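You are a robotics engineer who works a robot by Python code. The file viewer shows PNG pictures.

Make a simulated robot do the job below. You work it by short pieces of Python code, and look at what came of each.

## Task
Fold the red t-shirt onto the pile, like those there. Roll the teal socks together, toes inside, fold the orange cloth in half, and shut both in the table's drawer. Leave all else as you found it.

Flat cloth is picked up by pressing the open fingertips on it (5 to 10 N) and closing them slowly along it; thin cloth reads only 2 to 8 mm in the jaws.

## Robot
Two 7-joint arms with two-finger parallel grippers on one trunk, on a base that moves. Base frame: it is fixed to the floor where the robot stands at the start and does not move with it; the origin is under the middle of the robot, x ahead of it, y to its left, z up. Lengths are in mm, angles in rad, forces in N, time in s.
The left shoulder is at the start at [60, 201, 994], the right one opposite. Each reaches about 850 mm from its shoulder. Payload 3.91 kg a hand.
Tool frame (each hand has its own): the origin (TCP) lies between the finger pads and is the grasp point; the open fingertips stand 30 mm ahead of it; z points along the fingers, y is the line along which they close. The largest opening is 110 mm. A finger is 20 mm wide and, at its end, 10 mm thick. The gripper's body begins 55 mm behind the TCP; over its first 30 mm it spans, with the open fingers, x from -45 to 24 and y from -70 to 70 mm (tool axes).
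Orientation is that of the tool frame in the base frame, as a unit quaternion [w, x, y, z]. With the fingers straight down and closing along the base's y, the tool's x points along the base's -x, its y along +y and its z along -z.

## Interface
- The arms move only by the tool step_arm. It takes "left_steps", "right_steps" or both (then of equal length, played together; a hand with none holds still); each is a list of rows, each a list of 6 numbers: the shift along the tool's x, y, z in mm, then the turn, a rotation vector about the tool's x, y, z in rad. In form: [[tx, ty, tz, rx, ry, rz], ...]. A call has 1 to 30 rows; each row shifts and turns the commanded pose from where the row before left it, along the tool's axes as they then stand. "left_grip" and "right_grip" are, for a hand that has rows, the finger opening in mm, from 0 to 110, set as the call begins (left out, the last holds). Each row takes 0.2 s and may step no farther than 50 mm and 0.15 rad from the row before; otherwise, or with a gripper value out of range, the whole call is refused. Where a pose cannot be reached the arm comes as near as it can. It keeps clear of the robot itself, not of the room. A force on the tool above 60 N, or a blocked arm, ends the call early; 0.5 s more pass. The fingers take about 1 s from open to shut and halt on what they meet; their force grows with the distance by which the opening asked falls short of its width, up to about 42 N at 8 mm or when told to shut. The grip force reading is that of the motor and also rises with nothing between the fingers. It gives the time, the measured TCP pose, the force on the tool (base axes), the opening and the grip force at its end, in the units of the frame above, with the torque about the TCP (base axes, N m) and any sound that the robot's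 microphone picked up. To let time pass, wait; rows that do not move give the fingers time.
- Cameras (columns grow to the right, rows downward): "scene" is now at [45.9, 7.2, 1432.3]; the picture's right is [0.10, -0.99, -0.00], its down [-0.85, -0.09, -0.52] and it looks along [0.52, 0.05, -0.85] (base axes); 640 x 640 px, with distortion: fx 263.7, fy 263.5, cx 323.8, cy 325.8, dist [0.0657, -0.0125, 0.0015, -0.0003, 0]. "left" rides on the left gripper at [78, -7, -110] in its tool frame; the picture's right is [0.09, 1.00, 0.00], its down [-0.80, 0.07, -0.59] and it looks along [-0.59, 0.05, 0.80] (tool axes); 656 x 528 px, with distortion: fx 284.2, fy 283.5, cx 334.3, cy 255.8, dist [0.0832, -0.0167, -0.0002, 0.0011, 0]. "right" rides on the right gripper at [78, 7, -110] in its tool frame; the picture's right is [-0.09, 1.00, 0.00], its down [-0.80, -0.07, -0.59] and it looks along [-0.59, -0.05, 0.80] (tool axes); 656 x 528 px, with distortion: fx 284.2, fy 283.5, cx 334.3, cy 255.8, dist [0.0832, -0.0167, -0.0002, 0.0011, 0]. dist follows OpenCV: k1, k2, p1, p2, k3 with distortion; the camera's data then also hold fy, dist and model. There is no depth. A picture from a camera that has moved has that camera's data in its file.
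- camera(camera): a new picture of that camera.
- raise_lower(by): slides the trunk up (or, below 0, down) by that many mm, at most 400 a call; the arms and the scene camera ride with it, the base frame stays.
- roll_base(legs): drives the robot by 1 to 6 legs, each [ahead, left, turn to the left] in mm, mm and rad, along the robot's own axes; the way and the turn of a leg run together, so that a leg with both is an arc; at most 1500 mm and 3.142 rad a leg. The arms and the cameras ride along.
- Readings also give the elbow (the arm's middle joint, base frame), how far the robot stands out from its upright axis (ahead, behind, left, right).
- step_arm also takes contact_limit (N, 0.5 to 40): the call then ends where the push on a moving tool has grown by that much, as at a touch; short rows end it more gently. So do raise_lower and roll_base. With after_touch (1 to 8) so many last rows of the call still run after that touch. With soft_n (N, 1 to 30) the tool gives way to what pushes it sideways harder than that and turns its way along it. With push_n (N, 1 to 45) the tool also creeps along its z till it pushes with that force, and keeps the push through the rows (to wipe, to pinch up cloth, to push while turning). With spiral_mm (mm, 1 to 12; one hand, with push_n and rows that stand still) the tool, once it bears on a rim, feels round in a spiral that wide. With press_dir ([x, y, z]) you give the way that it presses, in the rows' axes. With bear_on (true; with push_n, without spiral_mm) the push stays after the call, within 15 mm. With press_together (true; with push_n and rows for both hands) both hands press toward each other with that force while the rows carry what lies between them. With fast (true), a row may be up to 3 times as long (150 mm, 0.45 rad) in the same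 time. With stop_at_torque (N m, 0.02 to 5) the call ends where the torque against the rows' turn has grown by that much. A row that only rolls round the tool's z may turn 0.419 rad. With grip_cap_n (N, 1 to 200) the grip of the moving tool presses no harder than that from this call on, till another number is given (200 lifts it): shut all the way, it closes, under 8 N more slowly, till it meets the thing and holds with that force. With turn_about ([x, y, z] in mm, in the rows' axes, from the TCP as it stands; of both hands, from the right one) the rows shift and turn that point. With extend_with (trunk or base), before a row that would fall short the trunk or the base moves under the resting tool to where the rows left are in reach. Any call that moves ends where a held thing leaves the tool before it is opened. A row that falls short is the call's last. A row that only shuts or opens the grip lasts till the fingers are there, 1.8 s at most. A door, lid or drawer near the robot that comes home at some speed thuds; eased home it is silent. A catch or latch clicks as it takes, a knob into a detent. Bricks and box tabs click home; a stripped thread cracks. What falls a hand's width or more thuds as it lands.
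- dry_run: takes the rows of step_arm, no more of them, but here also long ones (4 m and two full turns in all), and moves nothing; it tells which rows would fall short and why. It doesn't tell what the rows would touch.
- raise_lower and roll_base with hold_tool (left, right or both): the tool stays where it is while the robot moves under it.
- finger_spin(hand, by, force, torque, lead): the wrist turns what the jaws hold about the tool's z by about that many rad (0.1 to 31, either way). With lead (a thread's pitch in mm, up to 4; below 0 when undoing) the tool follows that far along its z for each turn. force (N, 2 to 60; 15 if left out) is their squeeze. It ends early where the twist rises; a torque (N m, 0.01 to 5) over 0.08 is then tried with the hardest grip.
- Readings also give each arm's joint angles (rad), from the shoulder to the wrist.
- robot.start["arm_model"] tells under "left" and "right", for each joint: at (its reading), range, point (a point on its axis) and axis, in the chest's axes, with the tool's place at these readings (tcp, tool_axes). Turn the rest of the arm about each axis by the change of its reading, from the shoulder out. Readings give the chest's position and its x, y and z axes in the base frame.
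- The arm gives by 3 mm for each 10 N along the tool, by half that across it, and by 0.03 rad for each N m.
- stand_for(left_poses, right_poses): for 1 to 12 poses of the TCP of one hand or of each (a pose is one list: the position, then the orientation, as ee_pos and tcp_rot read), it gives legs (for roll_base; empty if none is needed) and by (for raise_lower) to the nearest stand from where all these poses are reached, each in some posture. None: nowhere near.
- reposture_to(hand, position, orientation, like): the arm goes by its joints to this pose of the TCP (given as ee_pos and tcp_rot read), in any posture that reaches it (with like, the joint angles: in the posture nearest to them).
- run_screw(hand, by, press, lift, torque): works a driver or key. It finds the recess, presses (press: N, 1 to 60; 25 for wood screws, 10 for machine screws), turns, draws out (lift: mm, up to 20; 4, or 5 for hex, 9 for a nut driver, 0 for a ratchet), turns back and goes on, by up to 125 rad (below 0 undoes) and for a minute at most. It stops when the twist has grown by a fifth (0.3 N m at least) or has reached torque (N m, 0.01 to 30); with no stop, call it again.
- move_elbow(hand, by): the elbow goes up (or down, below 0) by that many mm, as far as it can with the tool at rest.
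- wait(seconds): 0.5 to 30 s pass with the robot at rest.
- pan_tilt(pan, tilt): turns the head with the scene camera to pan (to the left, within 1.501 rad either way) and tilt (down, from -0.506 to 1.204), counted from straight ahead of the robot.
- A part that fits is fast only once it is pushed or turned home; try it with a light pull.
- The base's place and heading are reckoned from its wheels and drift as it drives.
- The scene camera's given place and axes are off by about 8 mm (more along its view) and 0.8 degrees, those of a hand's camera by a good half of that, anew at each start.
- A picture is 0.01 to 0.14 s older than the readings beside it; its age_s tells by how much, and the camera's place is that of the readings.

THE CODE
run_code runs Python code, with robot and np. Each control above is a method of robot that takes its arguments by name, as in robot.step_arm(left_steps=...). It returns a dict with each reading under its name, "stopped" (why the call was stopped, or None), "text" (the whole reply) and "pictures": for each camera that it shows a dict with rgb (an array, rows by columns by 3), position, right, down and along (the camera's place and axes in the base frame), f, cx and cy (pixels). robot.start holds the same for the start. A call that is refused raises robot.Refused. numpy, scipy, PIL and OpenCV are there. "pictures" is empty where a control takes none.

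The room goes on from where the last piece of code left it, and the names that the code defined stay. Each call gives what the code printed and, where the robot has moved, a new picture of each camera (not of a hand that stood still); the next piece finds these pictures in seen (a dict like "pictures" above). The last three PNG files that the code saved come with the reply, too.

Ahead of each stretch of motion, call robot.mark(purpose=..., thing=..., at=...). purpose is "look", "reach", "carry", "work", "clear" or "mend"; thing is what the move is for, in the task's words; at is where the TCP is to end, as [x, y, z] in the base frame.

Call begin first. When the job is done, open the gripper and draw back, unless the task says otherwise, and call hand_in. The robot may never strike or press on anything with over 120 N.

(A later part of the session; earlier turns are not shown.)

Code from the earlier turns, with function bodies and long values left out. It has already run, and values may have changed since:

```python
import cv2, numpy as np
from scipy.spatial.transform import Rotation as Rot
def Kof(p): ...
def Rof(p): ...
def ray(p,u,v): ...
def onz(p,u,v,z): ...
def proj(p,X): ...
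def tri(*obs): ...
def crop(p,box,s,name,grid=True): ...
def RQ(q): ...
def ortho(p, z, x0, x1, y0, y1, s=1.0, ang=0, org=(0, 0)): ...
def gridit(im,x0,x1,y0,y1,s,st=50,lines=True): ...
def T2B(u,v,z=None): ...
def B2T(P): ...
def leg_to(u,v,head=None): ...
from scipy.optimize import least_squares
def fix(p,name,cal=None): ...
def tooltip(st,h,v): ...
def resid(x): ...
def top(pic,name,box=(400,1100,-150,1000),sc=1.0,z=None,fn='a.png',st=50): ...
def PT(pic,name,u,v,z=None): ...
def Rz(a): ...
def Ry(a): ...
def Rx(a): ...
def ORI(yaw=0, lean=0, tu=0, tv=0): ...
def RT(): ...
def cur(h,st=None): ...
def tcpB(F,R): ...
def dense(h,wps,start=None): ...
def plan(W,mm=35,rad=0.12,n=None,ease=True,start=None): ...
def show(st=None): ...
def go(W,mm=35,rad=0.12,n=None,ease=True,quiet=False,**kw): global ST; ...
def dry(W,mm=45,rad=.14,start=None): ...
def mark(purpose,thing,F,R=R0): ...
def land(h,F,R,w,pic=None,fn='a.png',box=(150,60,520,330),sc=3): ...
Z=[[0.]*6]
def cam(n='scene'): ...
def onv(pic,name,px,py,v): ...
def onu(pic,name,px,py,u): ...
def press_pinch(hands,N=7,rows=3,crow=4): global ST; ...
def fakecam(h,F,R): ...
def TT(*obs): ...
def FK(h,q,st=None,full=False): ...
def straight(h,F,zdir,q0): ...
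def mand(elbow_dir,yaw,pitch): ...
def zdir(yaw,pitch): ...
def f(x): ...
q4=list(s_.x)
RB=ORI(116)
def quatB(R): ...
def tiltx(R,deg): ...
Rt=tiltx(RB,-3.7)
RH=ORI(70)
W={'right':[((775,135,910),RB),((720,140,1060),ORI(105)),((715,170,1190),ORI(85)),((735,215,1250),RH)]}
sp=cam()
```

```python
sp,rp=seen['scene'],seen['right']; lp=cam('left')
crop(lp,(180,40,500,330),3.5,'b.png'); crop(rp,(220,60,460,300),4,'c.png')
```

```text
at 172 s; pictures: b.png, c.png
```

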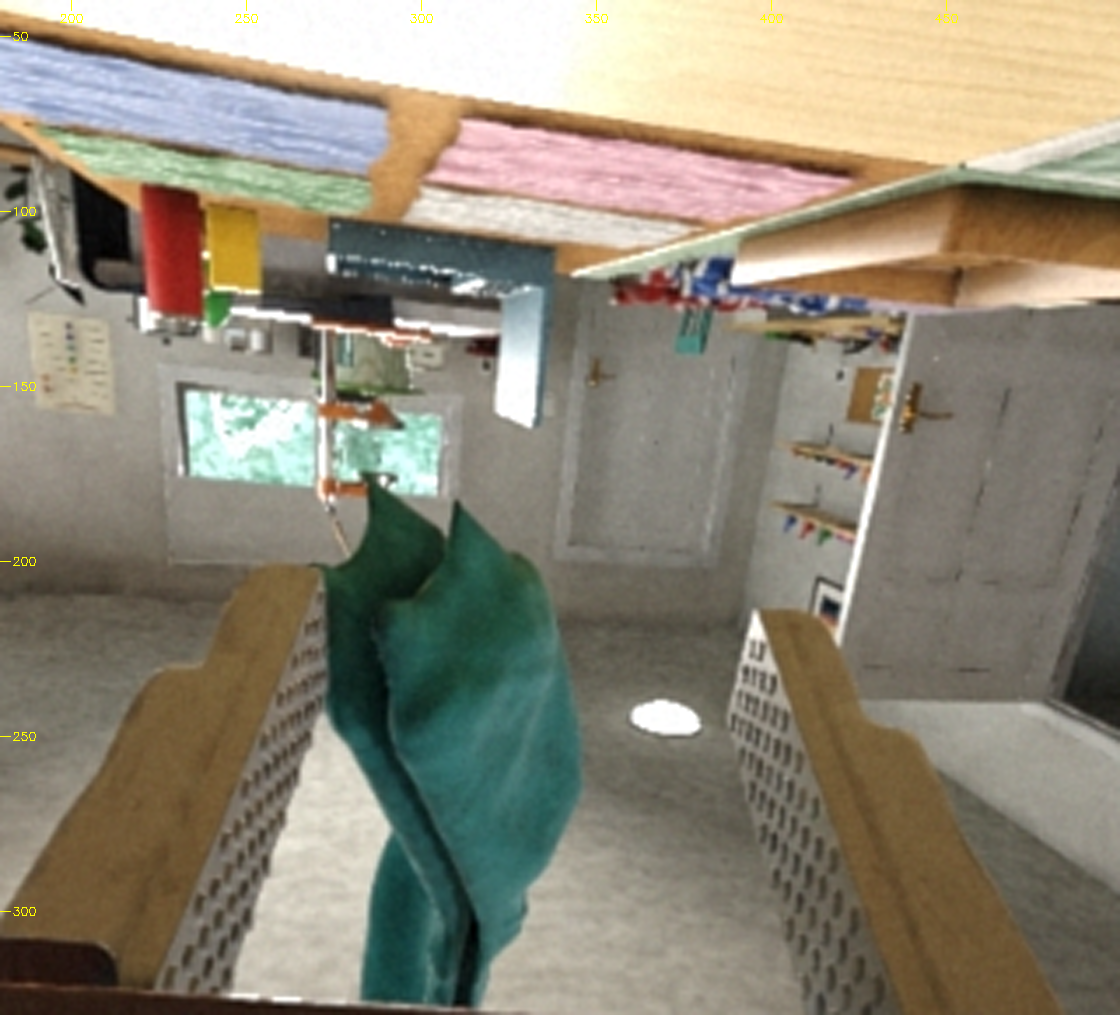

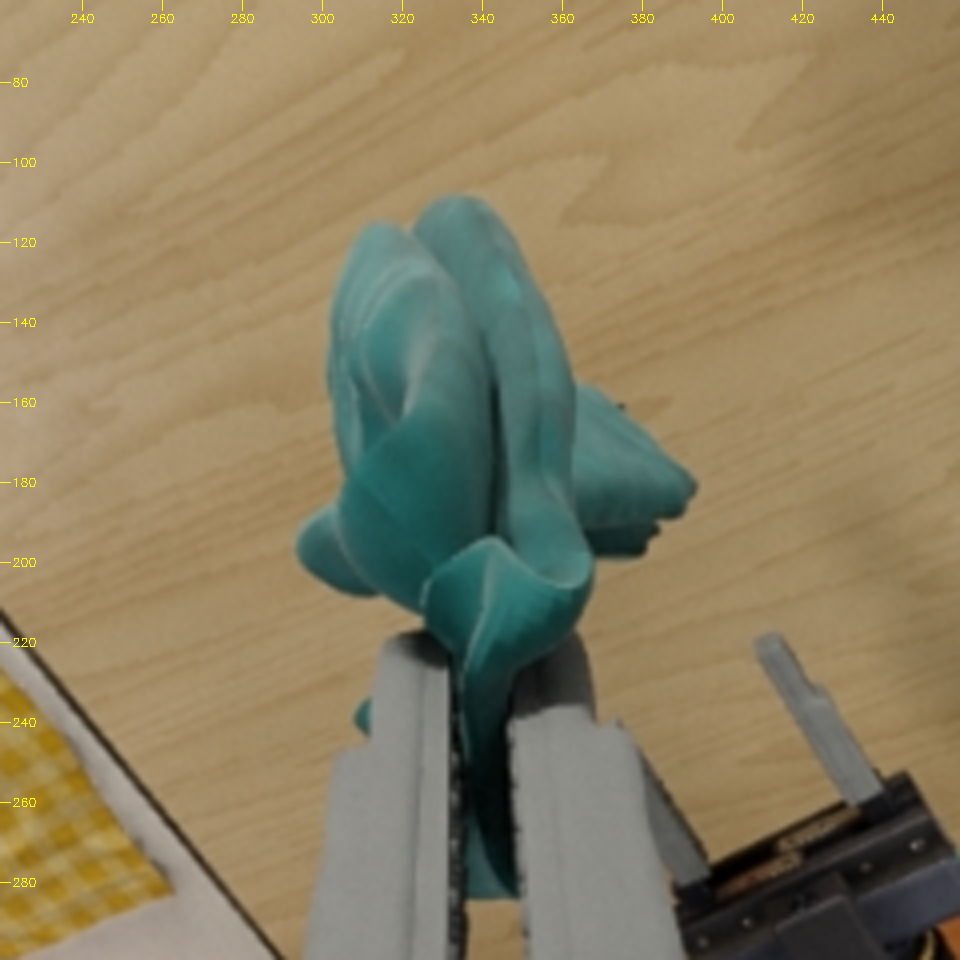

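```python
crop(sp,(400,290,470,345),12,'a.png')
for n,a,b in(('B long',(425,331),(285,175)),('B inst',(415,328.5),(268,201)),('A inst',(413.5,321.5),(289,212)),('x',(425,331),(310,183)),('x2',(415,328.5),(289,212))):
    print(n,TT((sp,'scene',*a),(lp,'left',*b)))
print('B inst r',TT((rp,'right',394,181),(lp,'left',268,201)),TT((rp,'right',384.5,192),(lp,'left',289,212)),TT((rp,'right',375.5,161),(lp,'left',285,175)))
print('heel',TT((rp,'right',335,108),(sp,'scene',506,298)))
```

```text
B long (array([703.7, 285.6, 991. ]), [3.4, 3.4])
B inst (array([ 693.8,  316.2, 1008.3]), [6.7, 6.7])
A inst (array([ 709.1,  320.1, 1014.8]), [7.3, 7.3])
x (array([715.4, 285.2, 990.7]), [6.5, 6.5])
x2 (array([ 701.8,  316.6, 1010.9]), [1.5, 1.5])
B inst r (array([ 690. ,  306.2, 1006.7]), [2.1, 2.1]) (array([ 706.2,  312.6, 1012.9]), [2.8, 2.8]) (array([703.6, 274.9, 990.5]), [2.3, 2.3])
heel (array([ 718.1,  171.4, 1133.1]), [1.0, 1.0])
at 172 s; pictures: a.png
```

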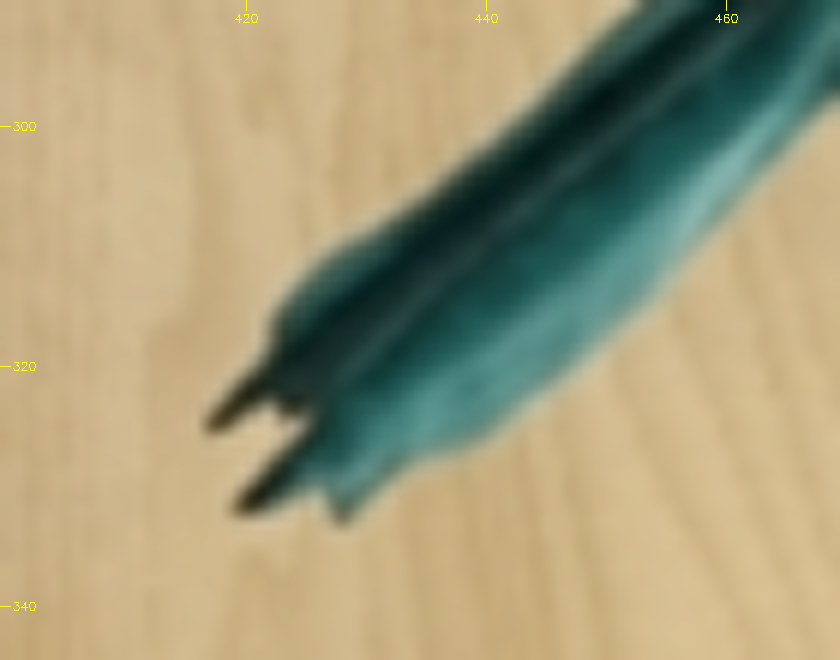

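```python
sp=cam(); lp=cam('left'); rp=cam('right')
crop(sp,(400,290,470,345),12,'a.png'); crop(lp,(240,150,380,330),5,'b.png'); crop(rp,(340,140,410,210),10,'c.png')
```

```text
at 172 s; pictures: a.png, b.png, c.png
```

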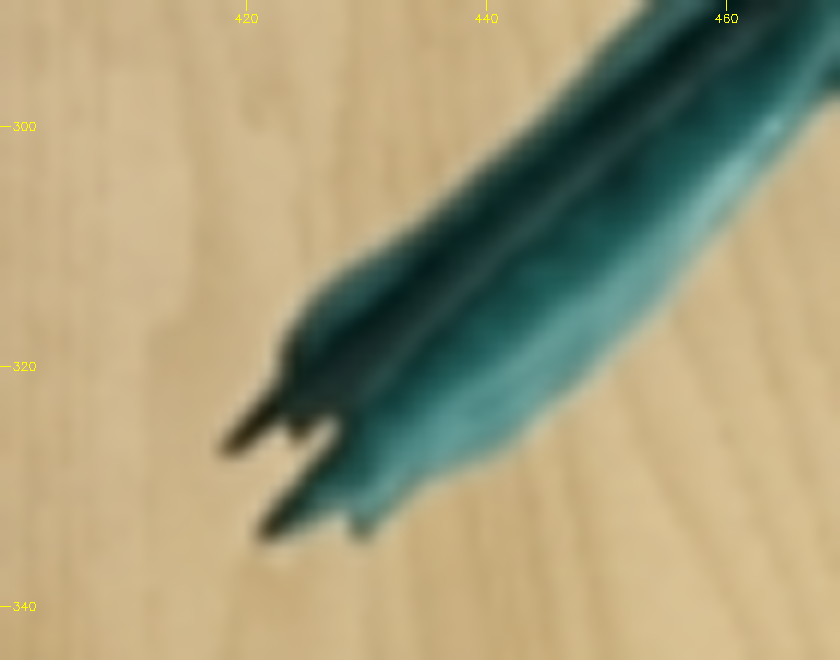

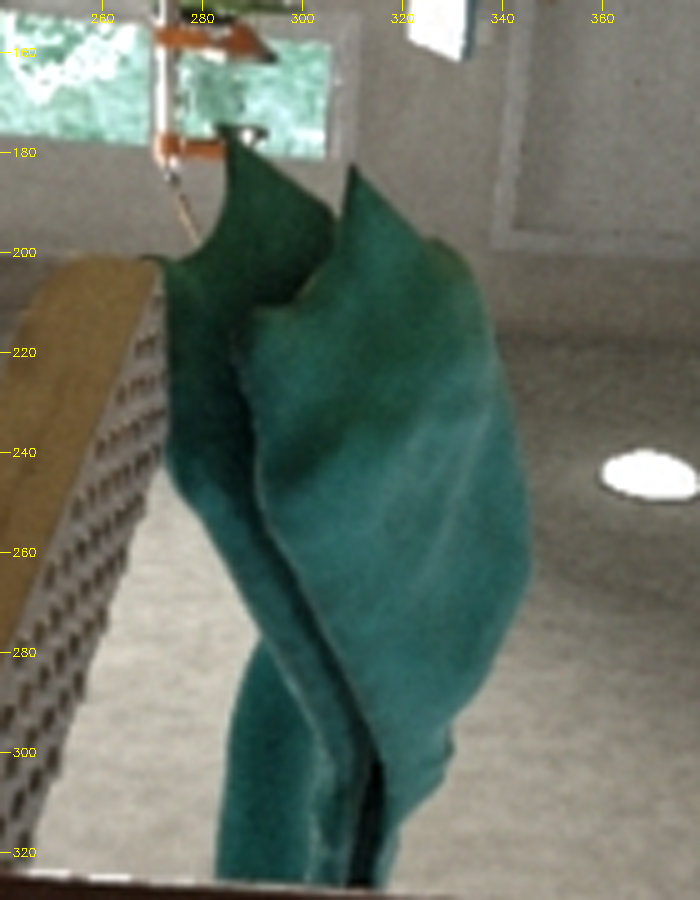

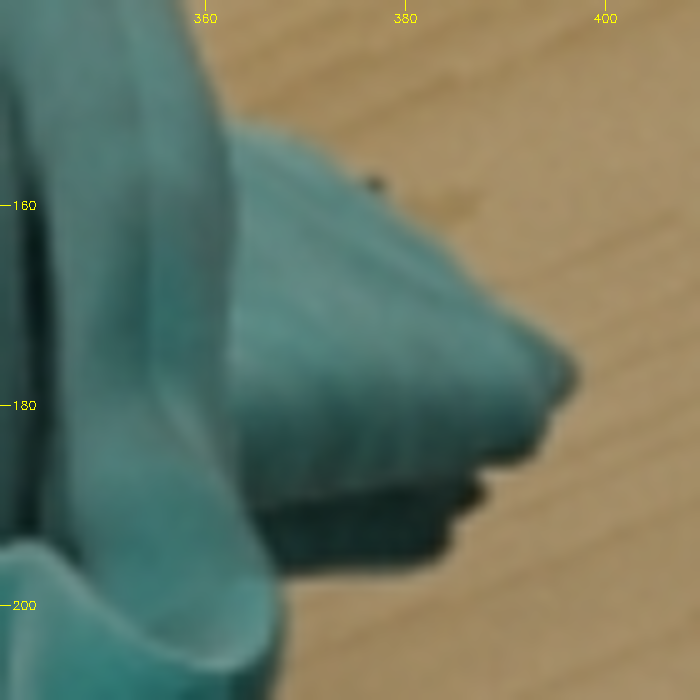

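```python
Bi=TT((sp,'scene',420.8,334.5),(lp,'left',268,201),(rp,'right',397,177)); Bl=TT((sp,'scene',429.5,334.3),(lp,'left',285,175),(rp,'right',377,157.5))
Ai=TT((sp,'scene',417.7,327),(lp,'left',288,212),(rp,'right',388,188.7)); Al=TT((sp,'scene',424.3,326),(lp,'left',310,182.5))
print(Bi,Bl,Ai,Al,sep='\n')
print('sole corner A',TT((sp,'scene',424,315),(lp,'left',332,203)))
```

```text
(array([ 687.2,  302.4, 1007.2]), [0.5, 0.9, 0.4])
(array([701.5, 273.1, 989.4]), [1.6, 1.3, 1.5])
(array([ 703.1,  310.4, 1013.3]), [0.5, 0.4, 0.2])
(array([721. , 286.6, 993.3]), [0.0, 0.0])
sole corner A (array([ 742. ,  290.3, 1009.1]), [1.9, 1.9])
at 172 s; pictures: none, as the robot has not moved
```

```python
RH=ORI(48); FLm,RLm=cur('left')
mark("carry","teal socks",(713,348,1234),RH)
W={'right':[((722,270,1268),ORI(57)),((714,335,1262),RH),((713,348,1234),RH)],'left':[(FLm,RLm)]*3}
dry(W)
go(W,mm=14,rad=.06,left_grip=80)
ST=robot.wait(seconds=1.0)
sp=cam(); lp=cam('left'); crop(sp,(330,200,490,360),6,'a.png'); crop(lp,(200,130,480,330),4,'b.png')
```

```text
5 every row is in reach
left tip [ 719.8  387.4 1000. ] z [ 0.17 -0.95 -0.26] y [ 0.98  0.18 -0.  ] w 79.5 gf 0.0 F [-0.3 -0.1  0.4] q [0.61 1.34 0.99 2.04 2.28 0.02 2.32]
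right tip [ 712.9  348.2 1234.5] z [-0.  0. -1.] y [-0.74  0.67  0.01] w 6.3 gf 21.7 F [ 0.2 -0.1 -0.7] q [-0.2   0.23  0.28  1.46 -0.37  1.62 -0.35]
t 176.1 stopped None base [296.853 500.904  -0.396] trunk [-584.0, 6.0]
["left joints allow a turn about the tool's z of: [6.109, -1.222]", "right joints allow a turn about the tool's z of: [3.491, -2.793]"]
at 177 s; pictures: scene, right, left, a.png, b.png
```

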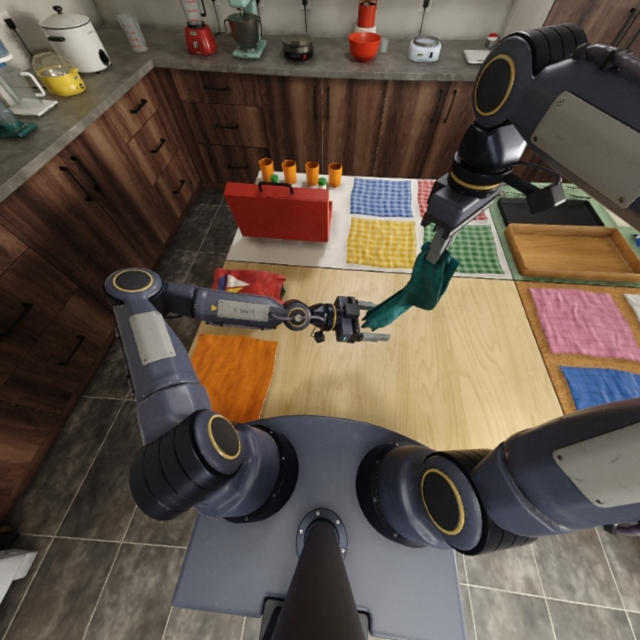

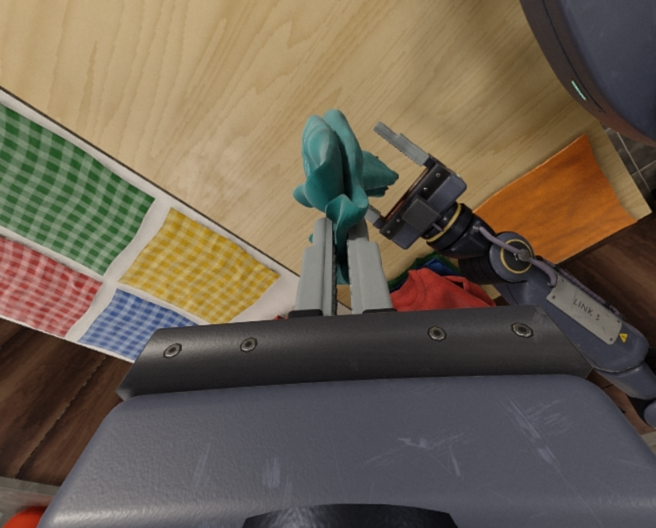

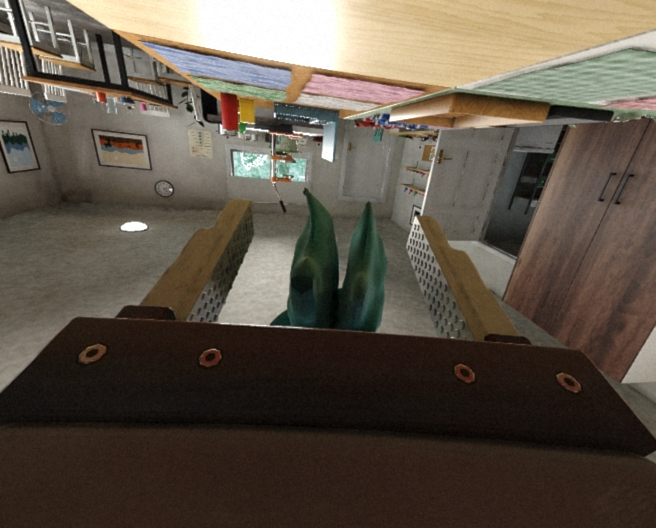

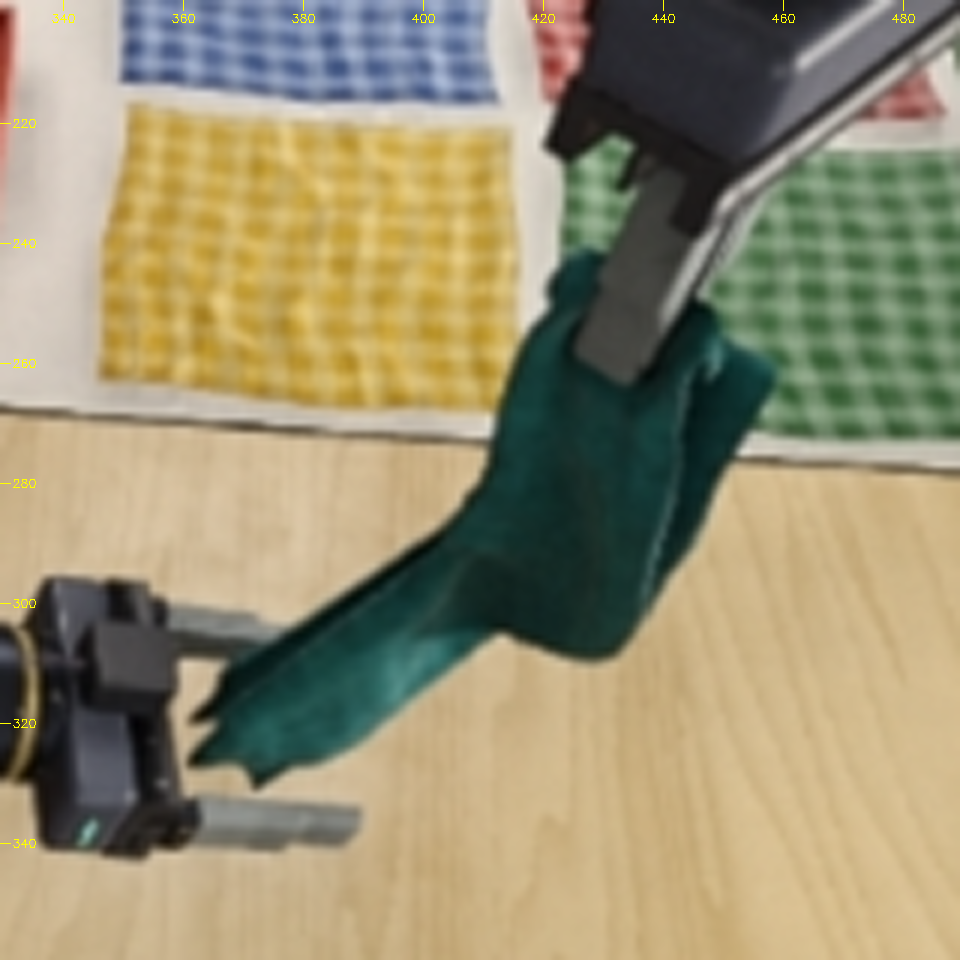

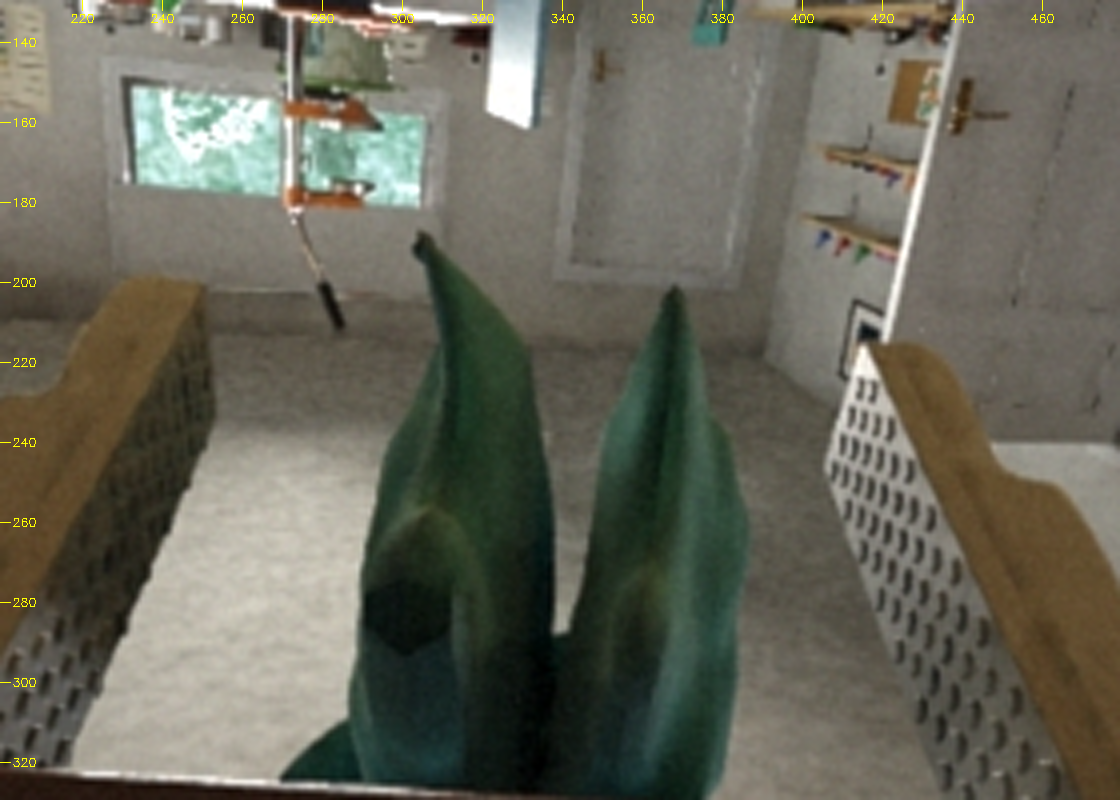

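```python
FLm,RLm=cur('left')
for n,a,b in(('B long',(372.3,330.5),(305,187)),('B inst',(361,327),(301,283)),('A inst',(361.3,319.5),(359,285))):
    X,e=TT((sp,'scene',*a),(lp,'left',*b)); print(n,X,e,'tool frame from tips',(RLm.T@(X-FLm)).round(1))
```

```text
B long [701.7 416.3 978.4] [0.5, 0.5] tool frame from tips [ 29.5 -12.6 -25.7]
B inst [ 697.3  448.8 1000.8] [1.0, 1.0] tool frame from tips [ 16.3 -11.3 -63.1]
A inst [ 717.1  448.4 1002.8] [0.5, 0.5] tool frame from tips [ 13.3   8.1 -59.9]
at 177 s; pictures: none, as the robot has not moved
```

```python
mark("work","teal socks",FLm,RLm)
ST=robot.step_arm(left_steps=Z*2,left_grip=0,grip_cap_n=15); show()
F0r=B2T(ST['right_ft_force']); F0l=B2T(ST['left_ft_force'])
RH=ORI(98,15)
mark("work","teal socks",(719,378,1241),RH)
go({'right':[((719,378,1241),RH)]},mm=14,rad=.1)
sp=cam(); crop(sp,(330,200,490,360),6,'a.png')
```

```text
left tip [ 719.9  387.3 1000.5] z [ 0.17 -0.95 -0.26] y [ 0.98  0.18 -0.  ] w 4.1 gf 34.0 F [0.  0.2 0.6] q [0.61 1.34 0.99 2.04 2.28 0.02 2.32]
right tip [ 713.1  348.2 1234.8] z [-0.  0. -1.] y [-0.74  0.67  0.01] w 6.3 gf 21.1 F [ 0.3 -0.1 -0.4] q [-0.2   0.23  0.28  1.46 -0.37  1.62 -0.35]
t 182.8 stopped None base [296.853 500.904  -0.396] trunk [-584.0, 6.0]
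["left joints allow a turn about the tool's z of: [6.109, -1.222]"]
left tip [ 720.1  387.3 1000. ] z [ 0.17 -0.95 -0.26] y [ 0.98  0.18 -0.  ] w 4.1 gf 18.0 F [0.1 0.  1. ] q [0.61 1.35 0.99 2.04 2.28 0.02 2.32]
right tip [ 718.8  378.2 1241. ] z [-0.03  0.26 -0.97] y [-0.99 -0.14 -0.  ] w 6.3 gf 21.2 F [ 0.5 -0.2 -1. ] q [-0.04  0.24  0.38  1.43 -0.16  1.56 -1.28]
t 185.7 stopped None base [296.853 500.904  -0.396] trunk [-584.0, 6.0]
["right joints allow a turn about the tool's z of: [4.363, -1.745]"]
at 186 s; pictures: scene, right, left, a.png
```

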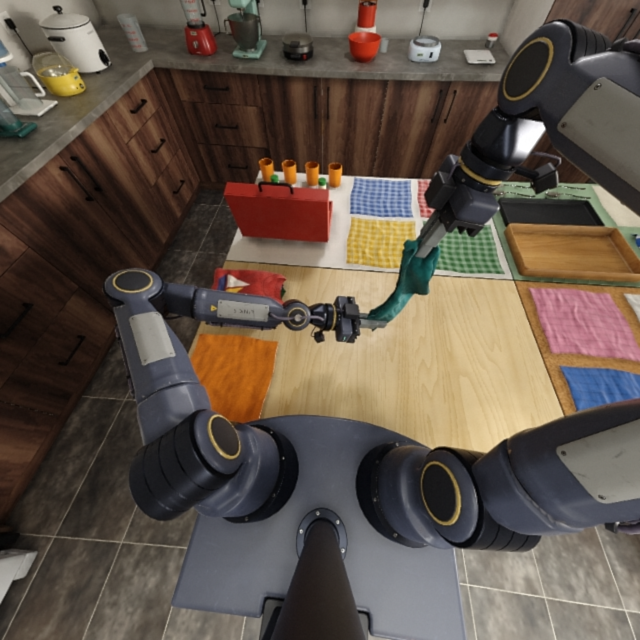

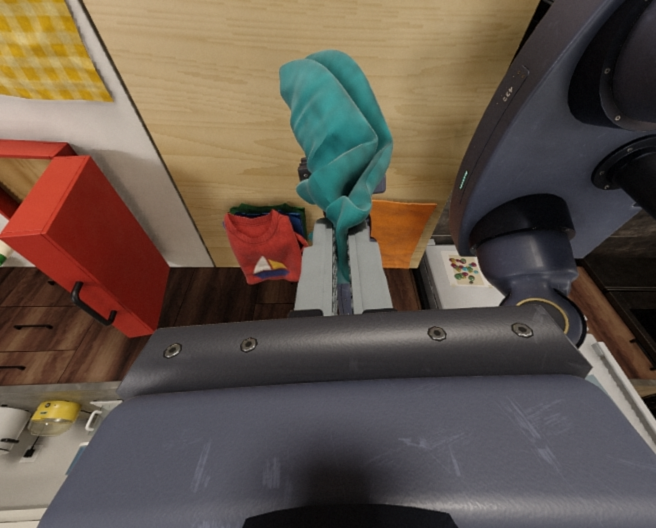

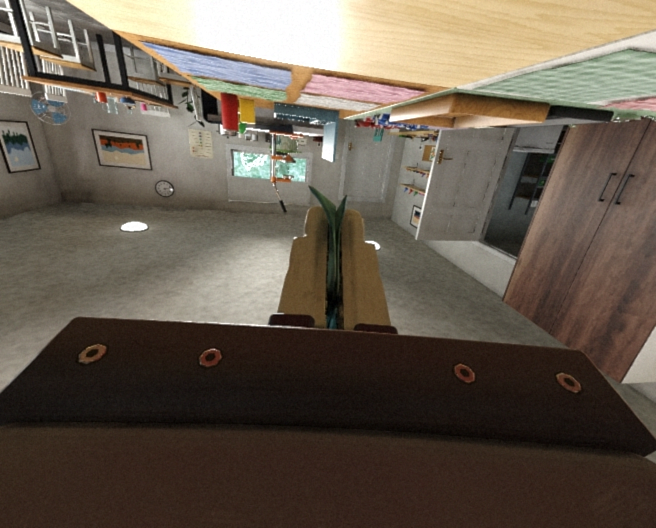

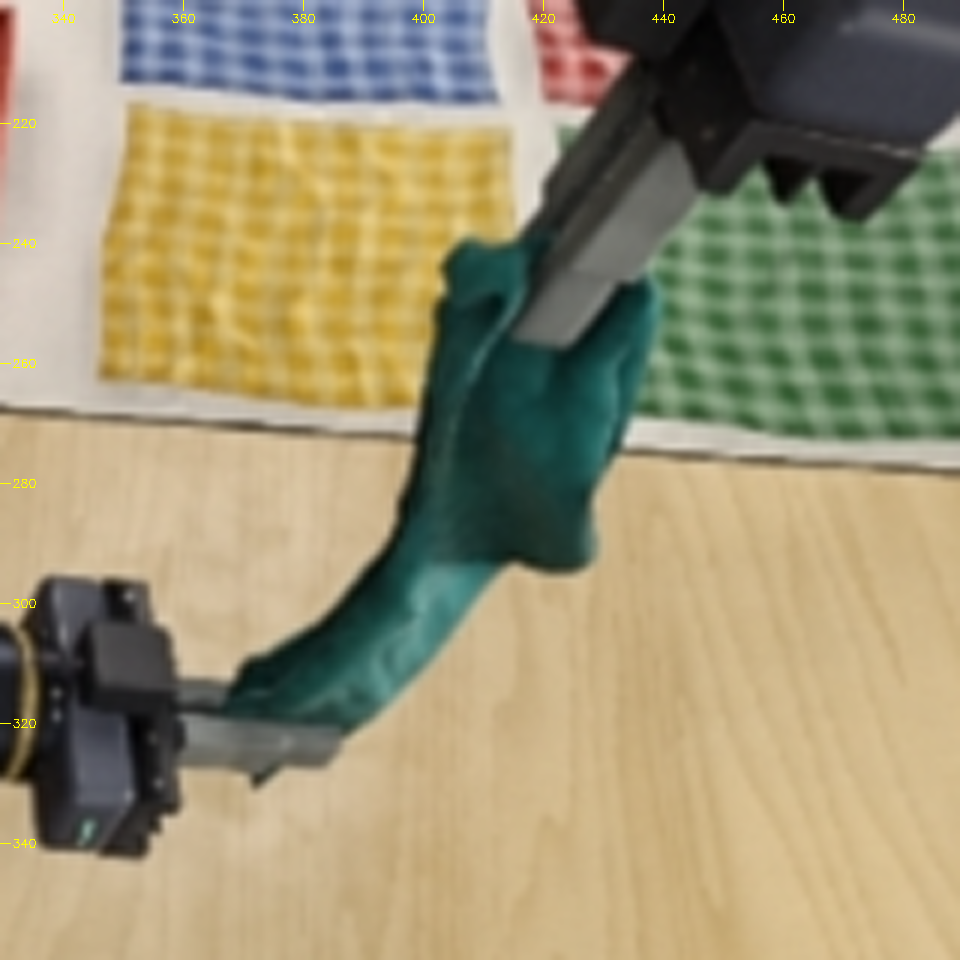

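```python
FM,RM=cur('left'); zM=RM[:,2]; nM=-RM[:,0]; yM=RM[:,1]
Fr,Rr=cur('right'); print('right in mandrel frame n,y,z',np.round([(Fr-FM)@nM,(Fr-FM)@yM,(Fr-FM)@zM],1))
def wrapped(phi):
    # length laid on the fingers after a roll of phi degrees, tail leaving straight up, minus the height of the leaving point
    a=np.radians(np.arange(0,phi+.01,1.)); arm=[]
    for t in a:
        if t<np.pi/2: r=10*np.sin(t)
        else: r=10*abs(np.sin(t))+18*abs(np.cos(t))
        arm.append(r+(2.5+4.5*max(0,t-np.pi/2)/(2*np.pi))*min(1,t/(np.pi/2)))
    return float(np.sum(arm)*np.radians(1))
print([round(wrapped(p)) for p in range(0,631,90)])
def wind(phi0,phi1,n0,corr=0,z1=None,y1=None,step=15,**kw):
    global ST
    k=int(round((phi1-phi0)/step)); Fr,Rr=cur('right'); a=Fr-FM; z0,y0=a@zM,a@yM; n0=a@nM
    z1=z0 if z1 is None else z1; y1=y0 if y1 is None else y1; P=[Fr]
    for i in range(1,k+1):
        ph=phi0+(phi1-phi0)*i/k; f=i/k
        P.append(FM+nM*(n0-(wrapped(ph)-wrapped(phi0))+corr*f)+yM*(y0+(y1-y0)*f)+zM*(z0+(z1-z0)*f))
    rs=[list(map(float,np.r_[Rr.T@(P[i+1]-P[i]),0,0,0])) for i in range(k)]; ls=[[0,0,0,0,0,float(np.radians((phi1-phi0)/k))]]*k
    d=robot.dry_run(left_steps=ls,right_steps=rs)['text']; print(d)
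    if 'every row' in d:
        ST=robot.step_arm(left_steps=ls,right_steps=rs,**kw); show()
        Fr,_=cur('right'); print('right n,y,z',np.round([(Fr-FM)@nM,(Fr-FM)@yM,(Fr-FM)@zM],1))
mark("work","teal socks",FM,RM)
wind(0,180,None,corr=3,z1=-66,y1=-12)
sp=cam(); crop(sp,(330,220,470,360),7,'a.png')
```

```text
right in mandrel frame n,y,z [235.1  -3.6 -53.9]
[0, 12, 45, 79, 116, 154, 194, 235]
every row is in reach
left tip [720.5 387.2 999.8] z [ 0.17 -0.95 -0.26] y [-0.98 -0.18  0.  ] w 4.1 gf 17.7 F [0.1 0.  1.7] q [ 0.37  1.1   0.67  2.04  1.7   0.37 -0.05]
right tip [ 706.9  399.1 1203.7] z [-0.03  0.26 -0.97] y [-0.99 -0.14 -0.  ] w 6.3 gf 21.3 F [ 0.3 -0.1 -1.9] q [-0.05  0.23  0.39  1.57 -0.16  1.43 -1.24]
t 188.9 stopped None base [296.853 500.904  -0.396] trunk [-584.0, 6.0]
["left joints allow a turn about the tool's z of: [3.142, -4.363]", "right joints allow a turn about the tool's z of: [4.363, -2.443]"]
right n,y,z [193.2 -11.5 -66.1]
at 190 s; pictures: scene, right, left, a.png
```

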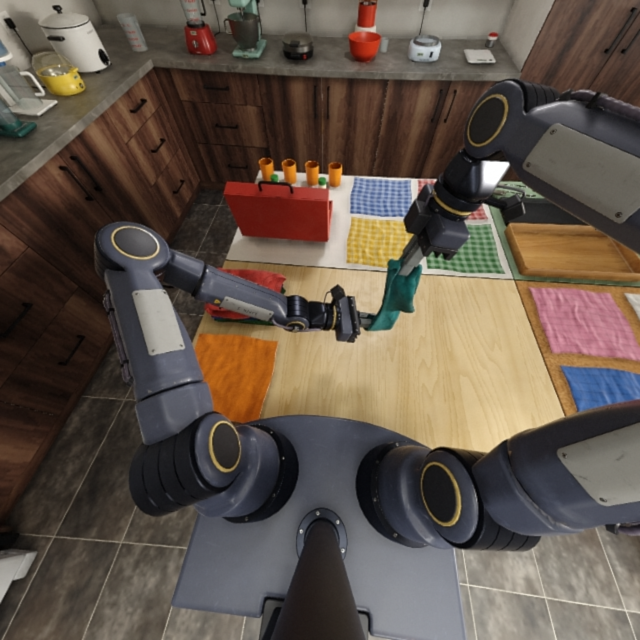

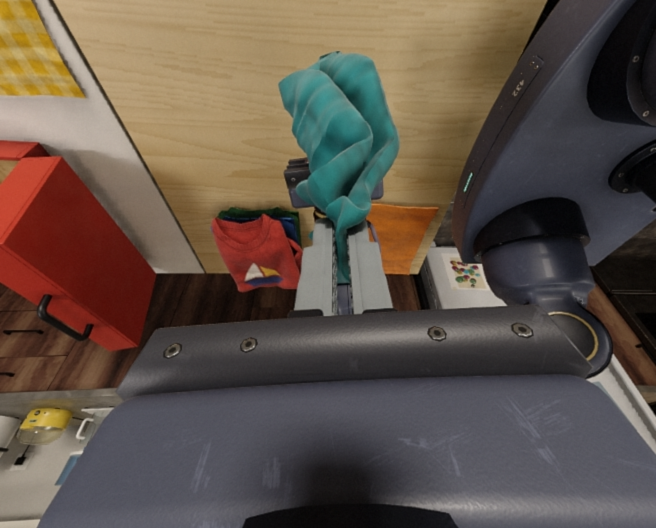

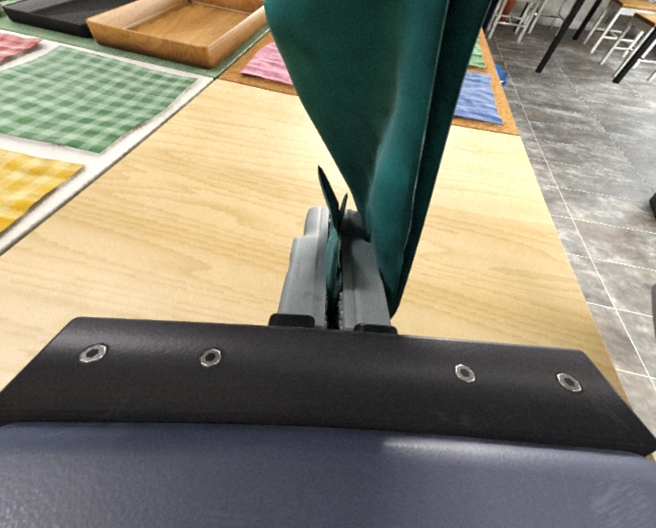

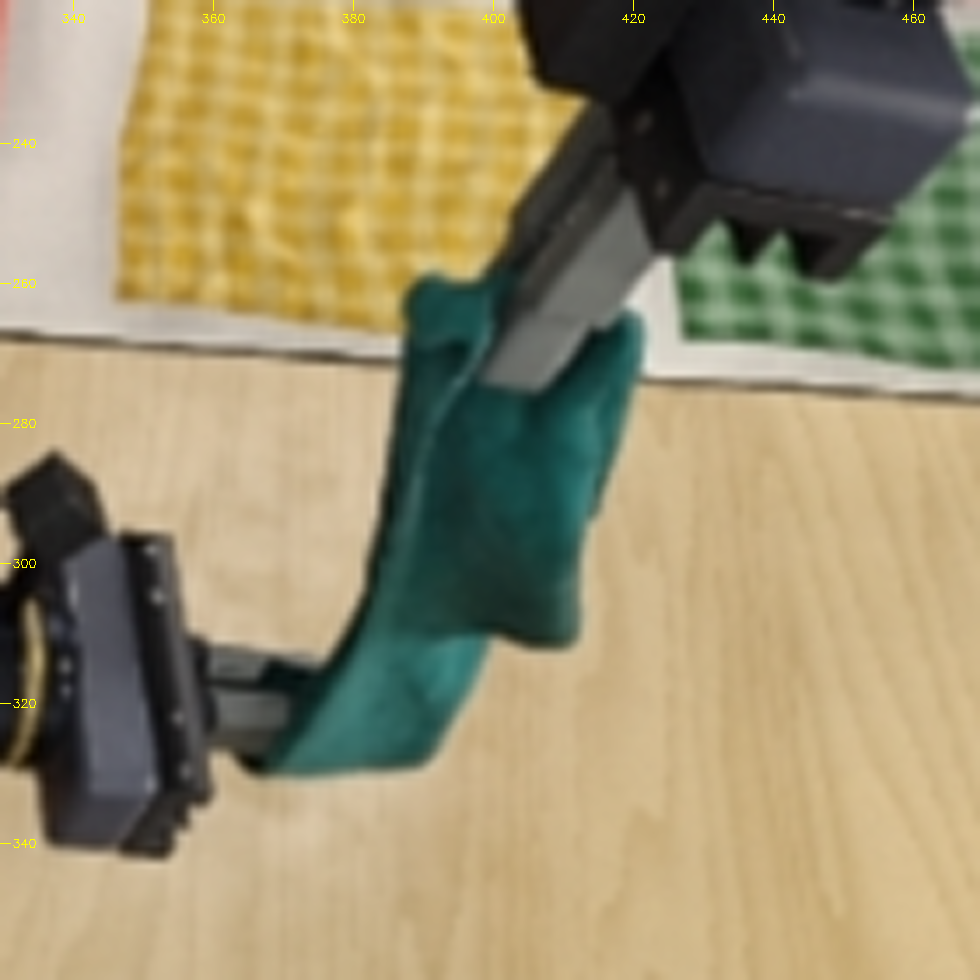

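```python
for k,a in((24,np.radians(15)),(28,np.radians(15)),(16,0.4),(18,0.4)):
    print(k,round(k*a,2),robot.dry_run(left_steps=[[0,0,0,0,0,float(a)]]*k)['text'])
```

```text
24 6.28 every row is in reach
28 7.33 every row is in reach
16 6.4 every row is in reach
18 7.2 every row is in reach
at 195 s; pictures: scene
```

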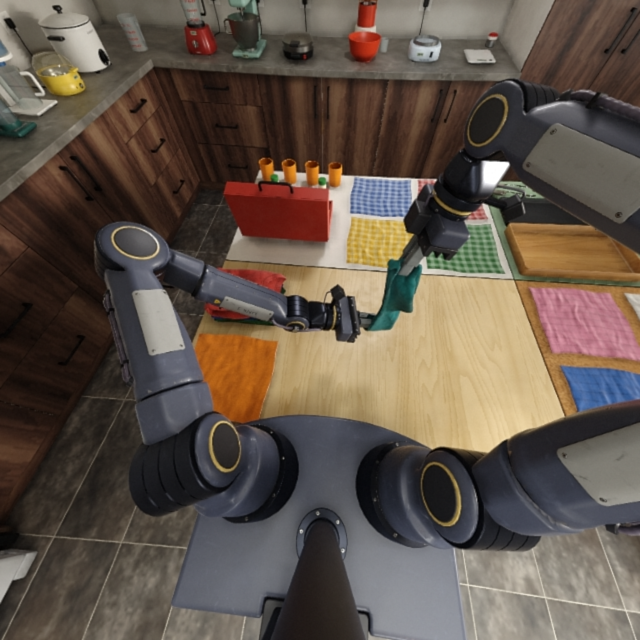

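```python
mark("work","teal socks",FM,RM)
wind(180,360,None,corr=-2,z1=-78,y1=-18)
sp=cam(); crop(sp,(330,240,450,360),8,'a.png')
```

```text
every row is in reach
left tip [ 720.3  387.3 1000.8] z [ 0.17 -0.95 -0.26] y [ 0.98  0.17 -0.  ] w 4.1 gf 17.7 F [-0.3  0.2  0.9] q [-0.18  0.92  0.02  2.04  1.83  0.89 -3.  ]
right tip [ 694.2  426.9 1136.2] z [-0.03  0.25 -0.97] y [-0.99 -0.13 -0.01] w 6.3 gf 21.1 F [ 0.6 -0.2 -0.9] q [-0.07  0.28  0.38  1.77 -0.19  1.19 -1.18]
t 198.9 stopped None base [296.853 500.904  -0.396] trunk [-584.0, 6.0]
["left joints allow a turn about the tool's z of: [0.0, -6.283]", "right joints allow a turn about the tool's z of: [4.363, -1.92]"]
right n,y,z [120.3 -18.9 -77.2]
at 200 s; pictures: scene, right, left, a.png
```

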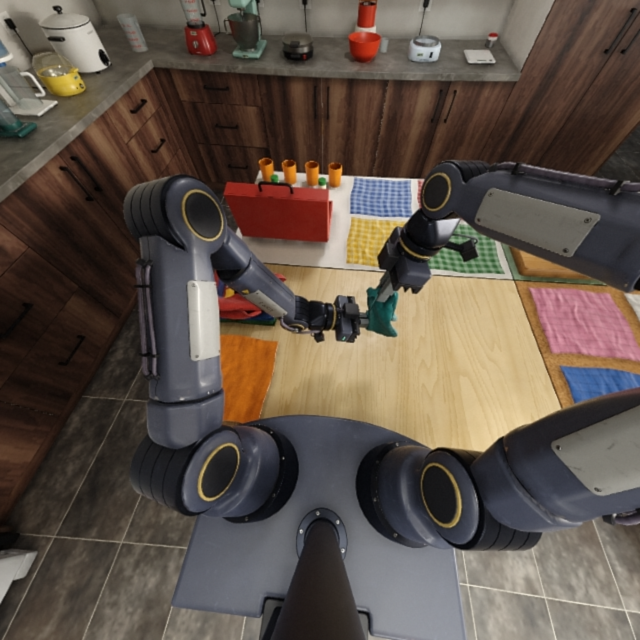

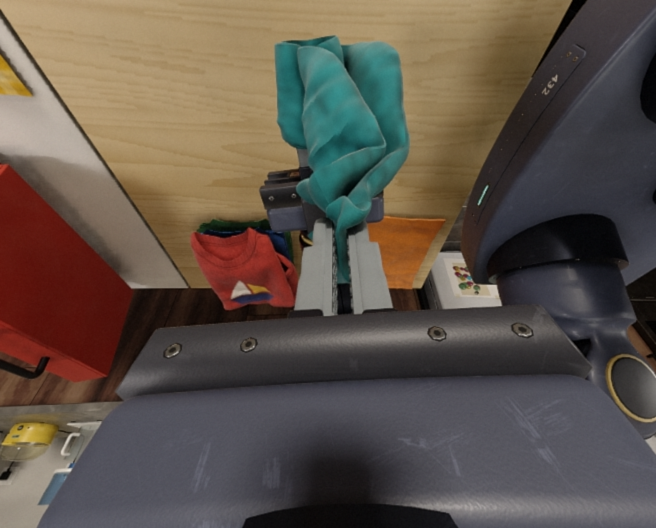

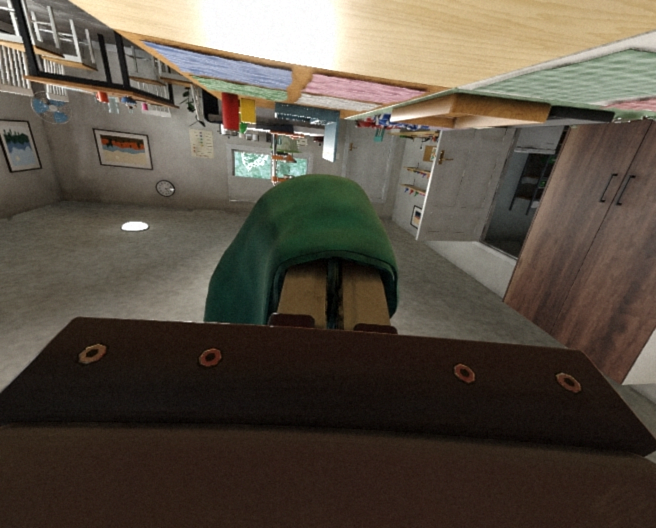

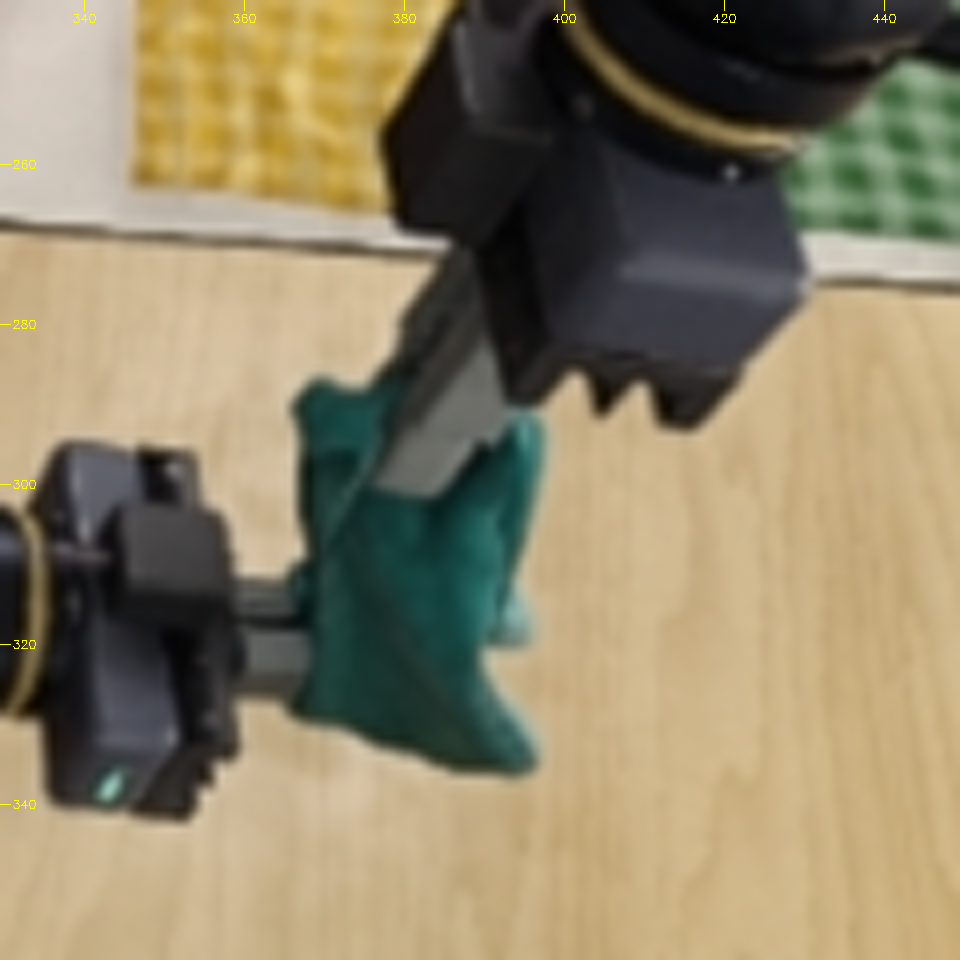

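```python
mark("work","teal socks",FM,RM)
wind(360,450,None,corr=2,z1=-58,y1=-16,step=10)
sp=cam(); crop(sp,(330,240,450,360),8,'a.png')
```

```text
left hand would fall short: row 5, 6, 7, 8, 9 (row 5: joint 6, 7 at its end (1 is at the shoulder); short by 2.0 mm and 0.087 rad; another posture of the arm reaches the last pose; with extend_with the robot looks for a place from which the rows are in reach)
at 201 s; pictures: scene, a.png
```

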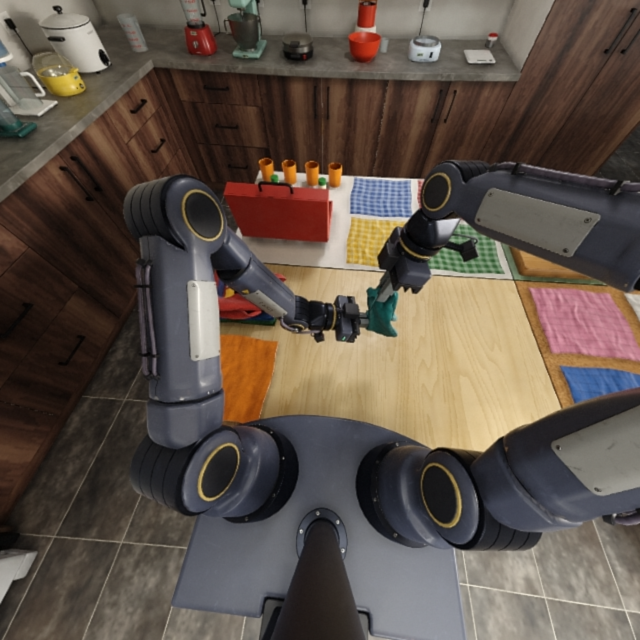

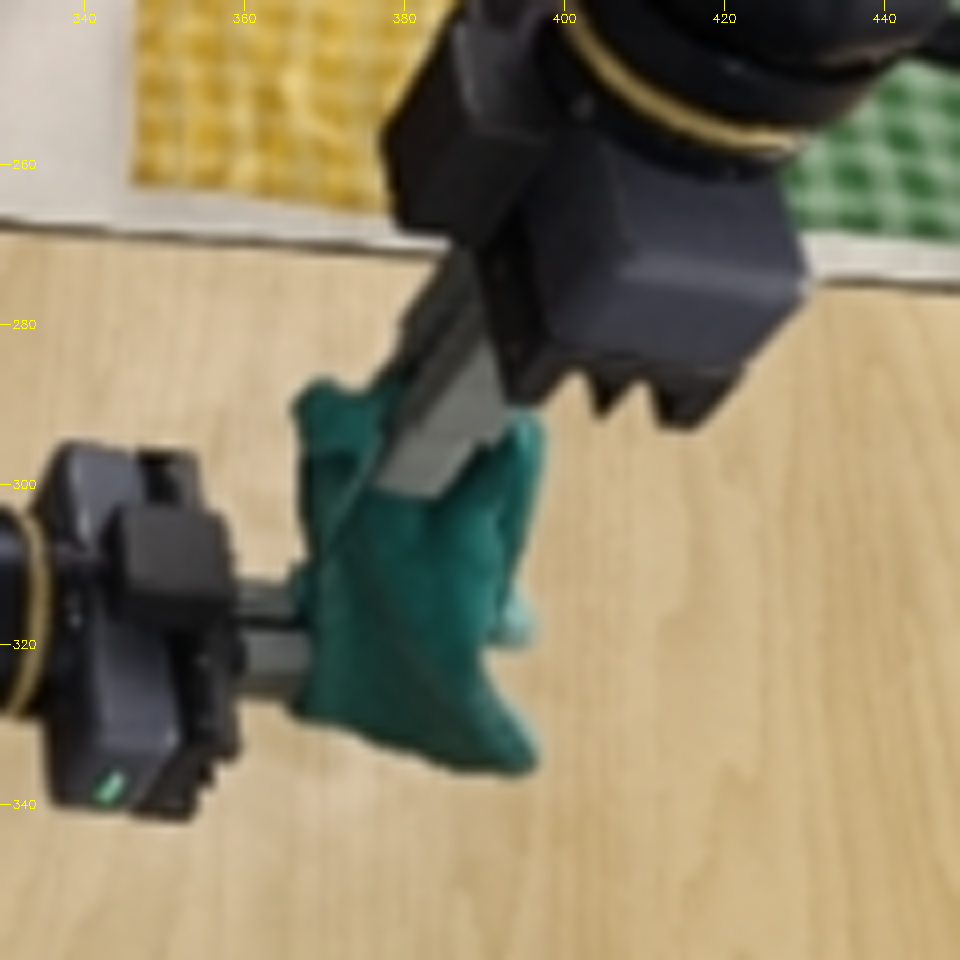

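```python
r_=lambda d,k:[[0,0,0,0,0,float(np.radians(d))]]*k
for nm,rows in(('12x15',r_(15,12)),('8x22.5',r_(22.5,8)),('4x22.5',r_(22.5,4)),('back2',r_(-15,2)+r_(15,10)),('back4',r_(-15,4)+r_(15,12)),('back4b',r_(-15,4)+r_(20,12))):
    print(nm,robot.dry_run(left_steps=rows)['text'][:200])
q0=np.array(ST['left_joint angles'])
def f(x):
    Fx,R=FK('left',list(x[:4])+[x[4],x[5],x[6]]); return np.r_[Fx-FM,300*Rot.from_matrix(R.T@RM).as_rotvec(),5*(x[4]-tq5)]
for tq5 in(1.4,0.5,-.8,-1.5):
    s_=least_squares(f,q4+[tq5,0,-1.68-tq5]); qq=s_.x
    dev=[(np.linalg.norm(FK('left',q0+(qq-q0)*a)[0]-FM).round(),np.degrees(Rot.from_matrix(FK('left',q0+(qq-q0)*a)[1].T@RM).magnitude()).round()) for a in(.25,.5,.75)]
    print(tq5,qq.round(2),round(s_.cost,2),dev)
```

```text
12x15 left hand would fall short: row 4, 5, 6, 7, 8, 9, 10, 11, 12 (row 4: joint 6, 7 at its end (1 is at the shoulder); short by 2.0 mm and 0.279 rad; another posture of the arm reaches the last pose; with
8x22.5 left hand would fall short: row 3, 4, 5, 6, 7, 8 (row 3: joint 6, 7 at its end (1 is at the shoulder); short by 2.0 mm and 0.401 rad; another posture of the arm reaches the last pose; with extend_with
4x22.5 left hand would fall short: row 3, 4 (row 3: joint 6, 7 at its end (1 is at the shoulder); short by 2.0 mm and 0.401 rad; another posture of the arm reaches the last pose; with extend_with the robot l
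back2 left hand would fall short: row 8, 9, 10, 11, 12 (row 8: joint 6, 7 at its end (1 is at the shoulder); short by 2.0 mm and 0.279 rad; another posture of the arm reaches the last pose; with extend_with
back4 left hand would fall short: row 12, 13, 14, 15, 16 (row 12: joint 6, 7 at its end (1 is at the shoulder); short by 2.0 mm and 0.279 rad; another posture of the arm reaches the last pose; with extend_w
back4b left hand would fall short: row 10, 11, 12, 13, 14, 15, 16 (row 10: joint 6, 7 at its end (1 is at the shoulder); short by 1.0 mm and 0.279 rad; another posture of the arm reaches the last pose; with 
1.4 [ 0.63  1.37  1.01  2.03  1.4  -0.02 -3.1 ] 0.0 [(np.float64(50.0), np.float64(7.0)), (np.float64(68.0), np.float64(9.0)), (np.float64(52.0), np.float64(7.0))]
0.5 [ 0.62  1.36  1.    2.03  0.5  -0.   -2.19] 0.0 [(np.float64(76.0), np.float64(15.0)), (np.float64(105.0), np.float64(20.0)), (np.float64(81.0), np.float64(15.0))]
-0.8 [ 0.62  1.35  1.    2.03 -0.8  -0.   -0.89] 0.0 [(np.float64(120.0), np.float64(27.0)), (np.float64(162.0), np.float64(35.0)), (np.float64(118.0), np.float64(25.0))]
-1.5 [ 0.58  1.31  0.95  2.03 -1.5  -0.06 -0.16] 0.0 [(np.float64(141.0), np.float64(33.0)), (np.float64(183.0), np.float64(42.0)), (np.float64(125.0), np.float64(27.0))]
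at 204 s; pictures: scene
```

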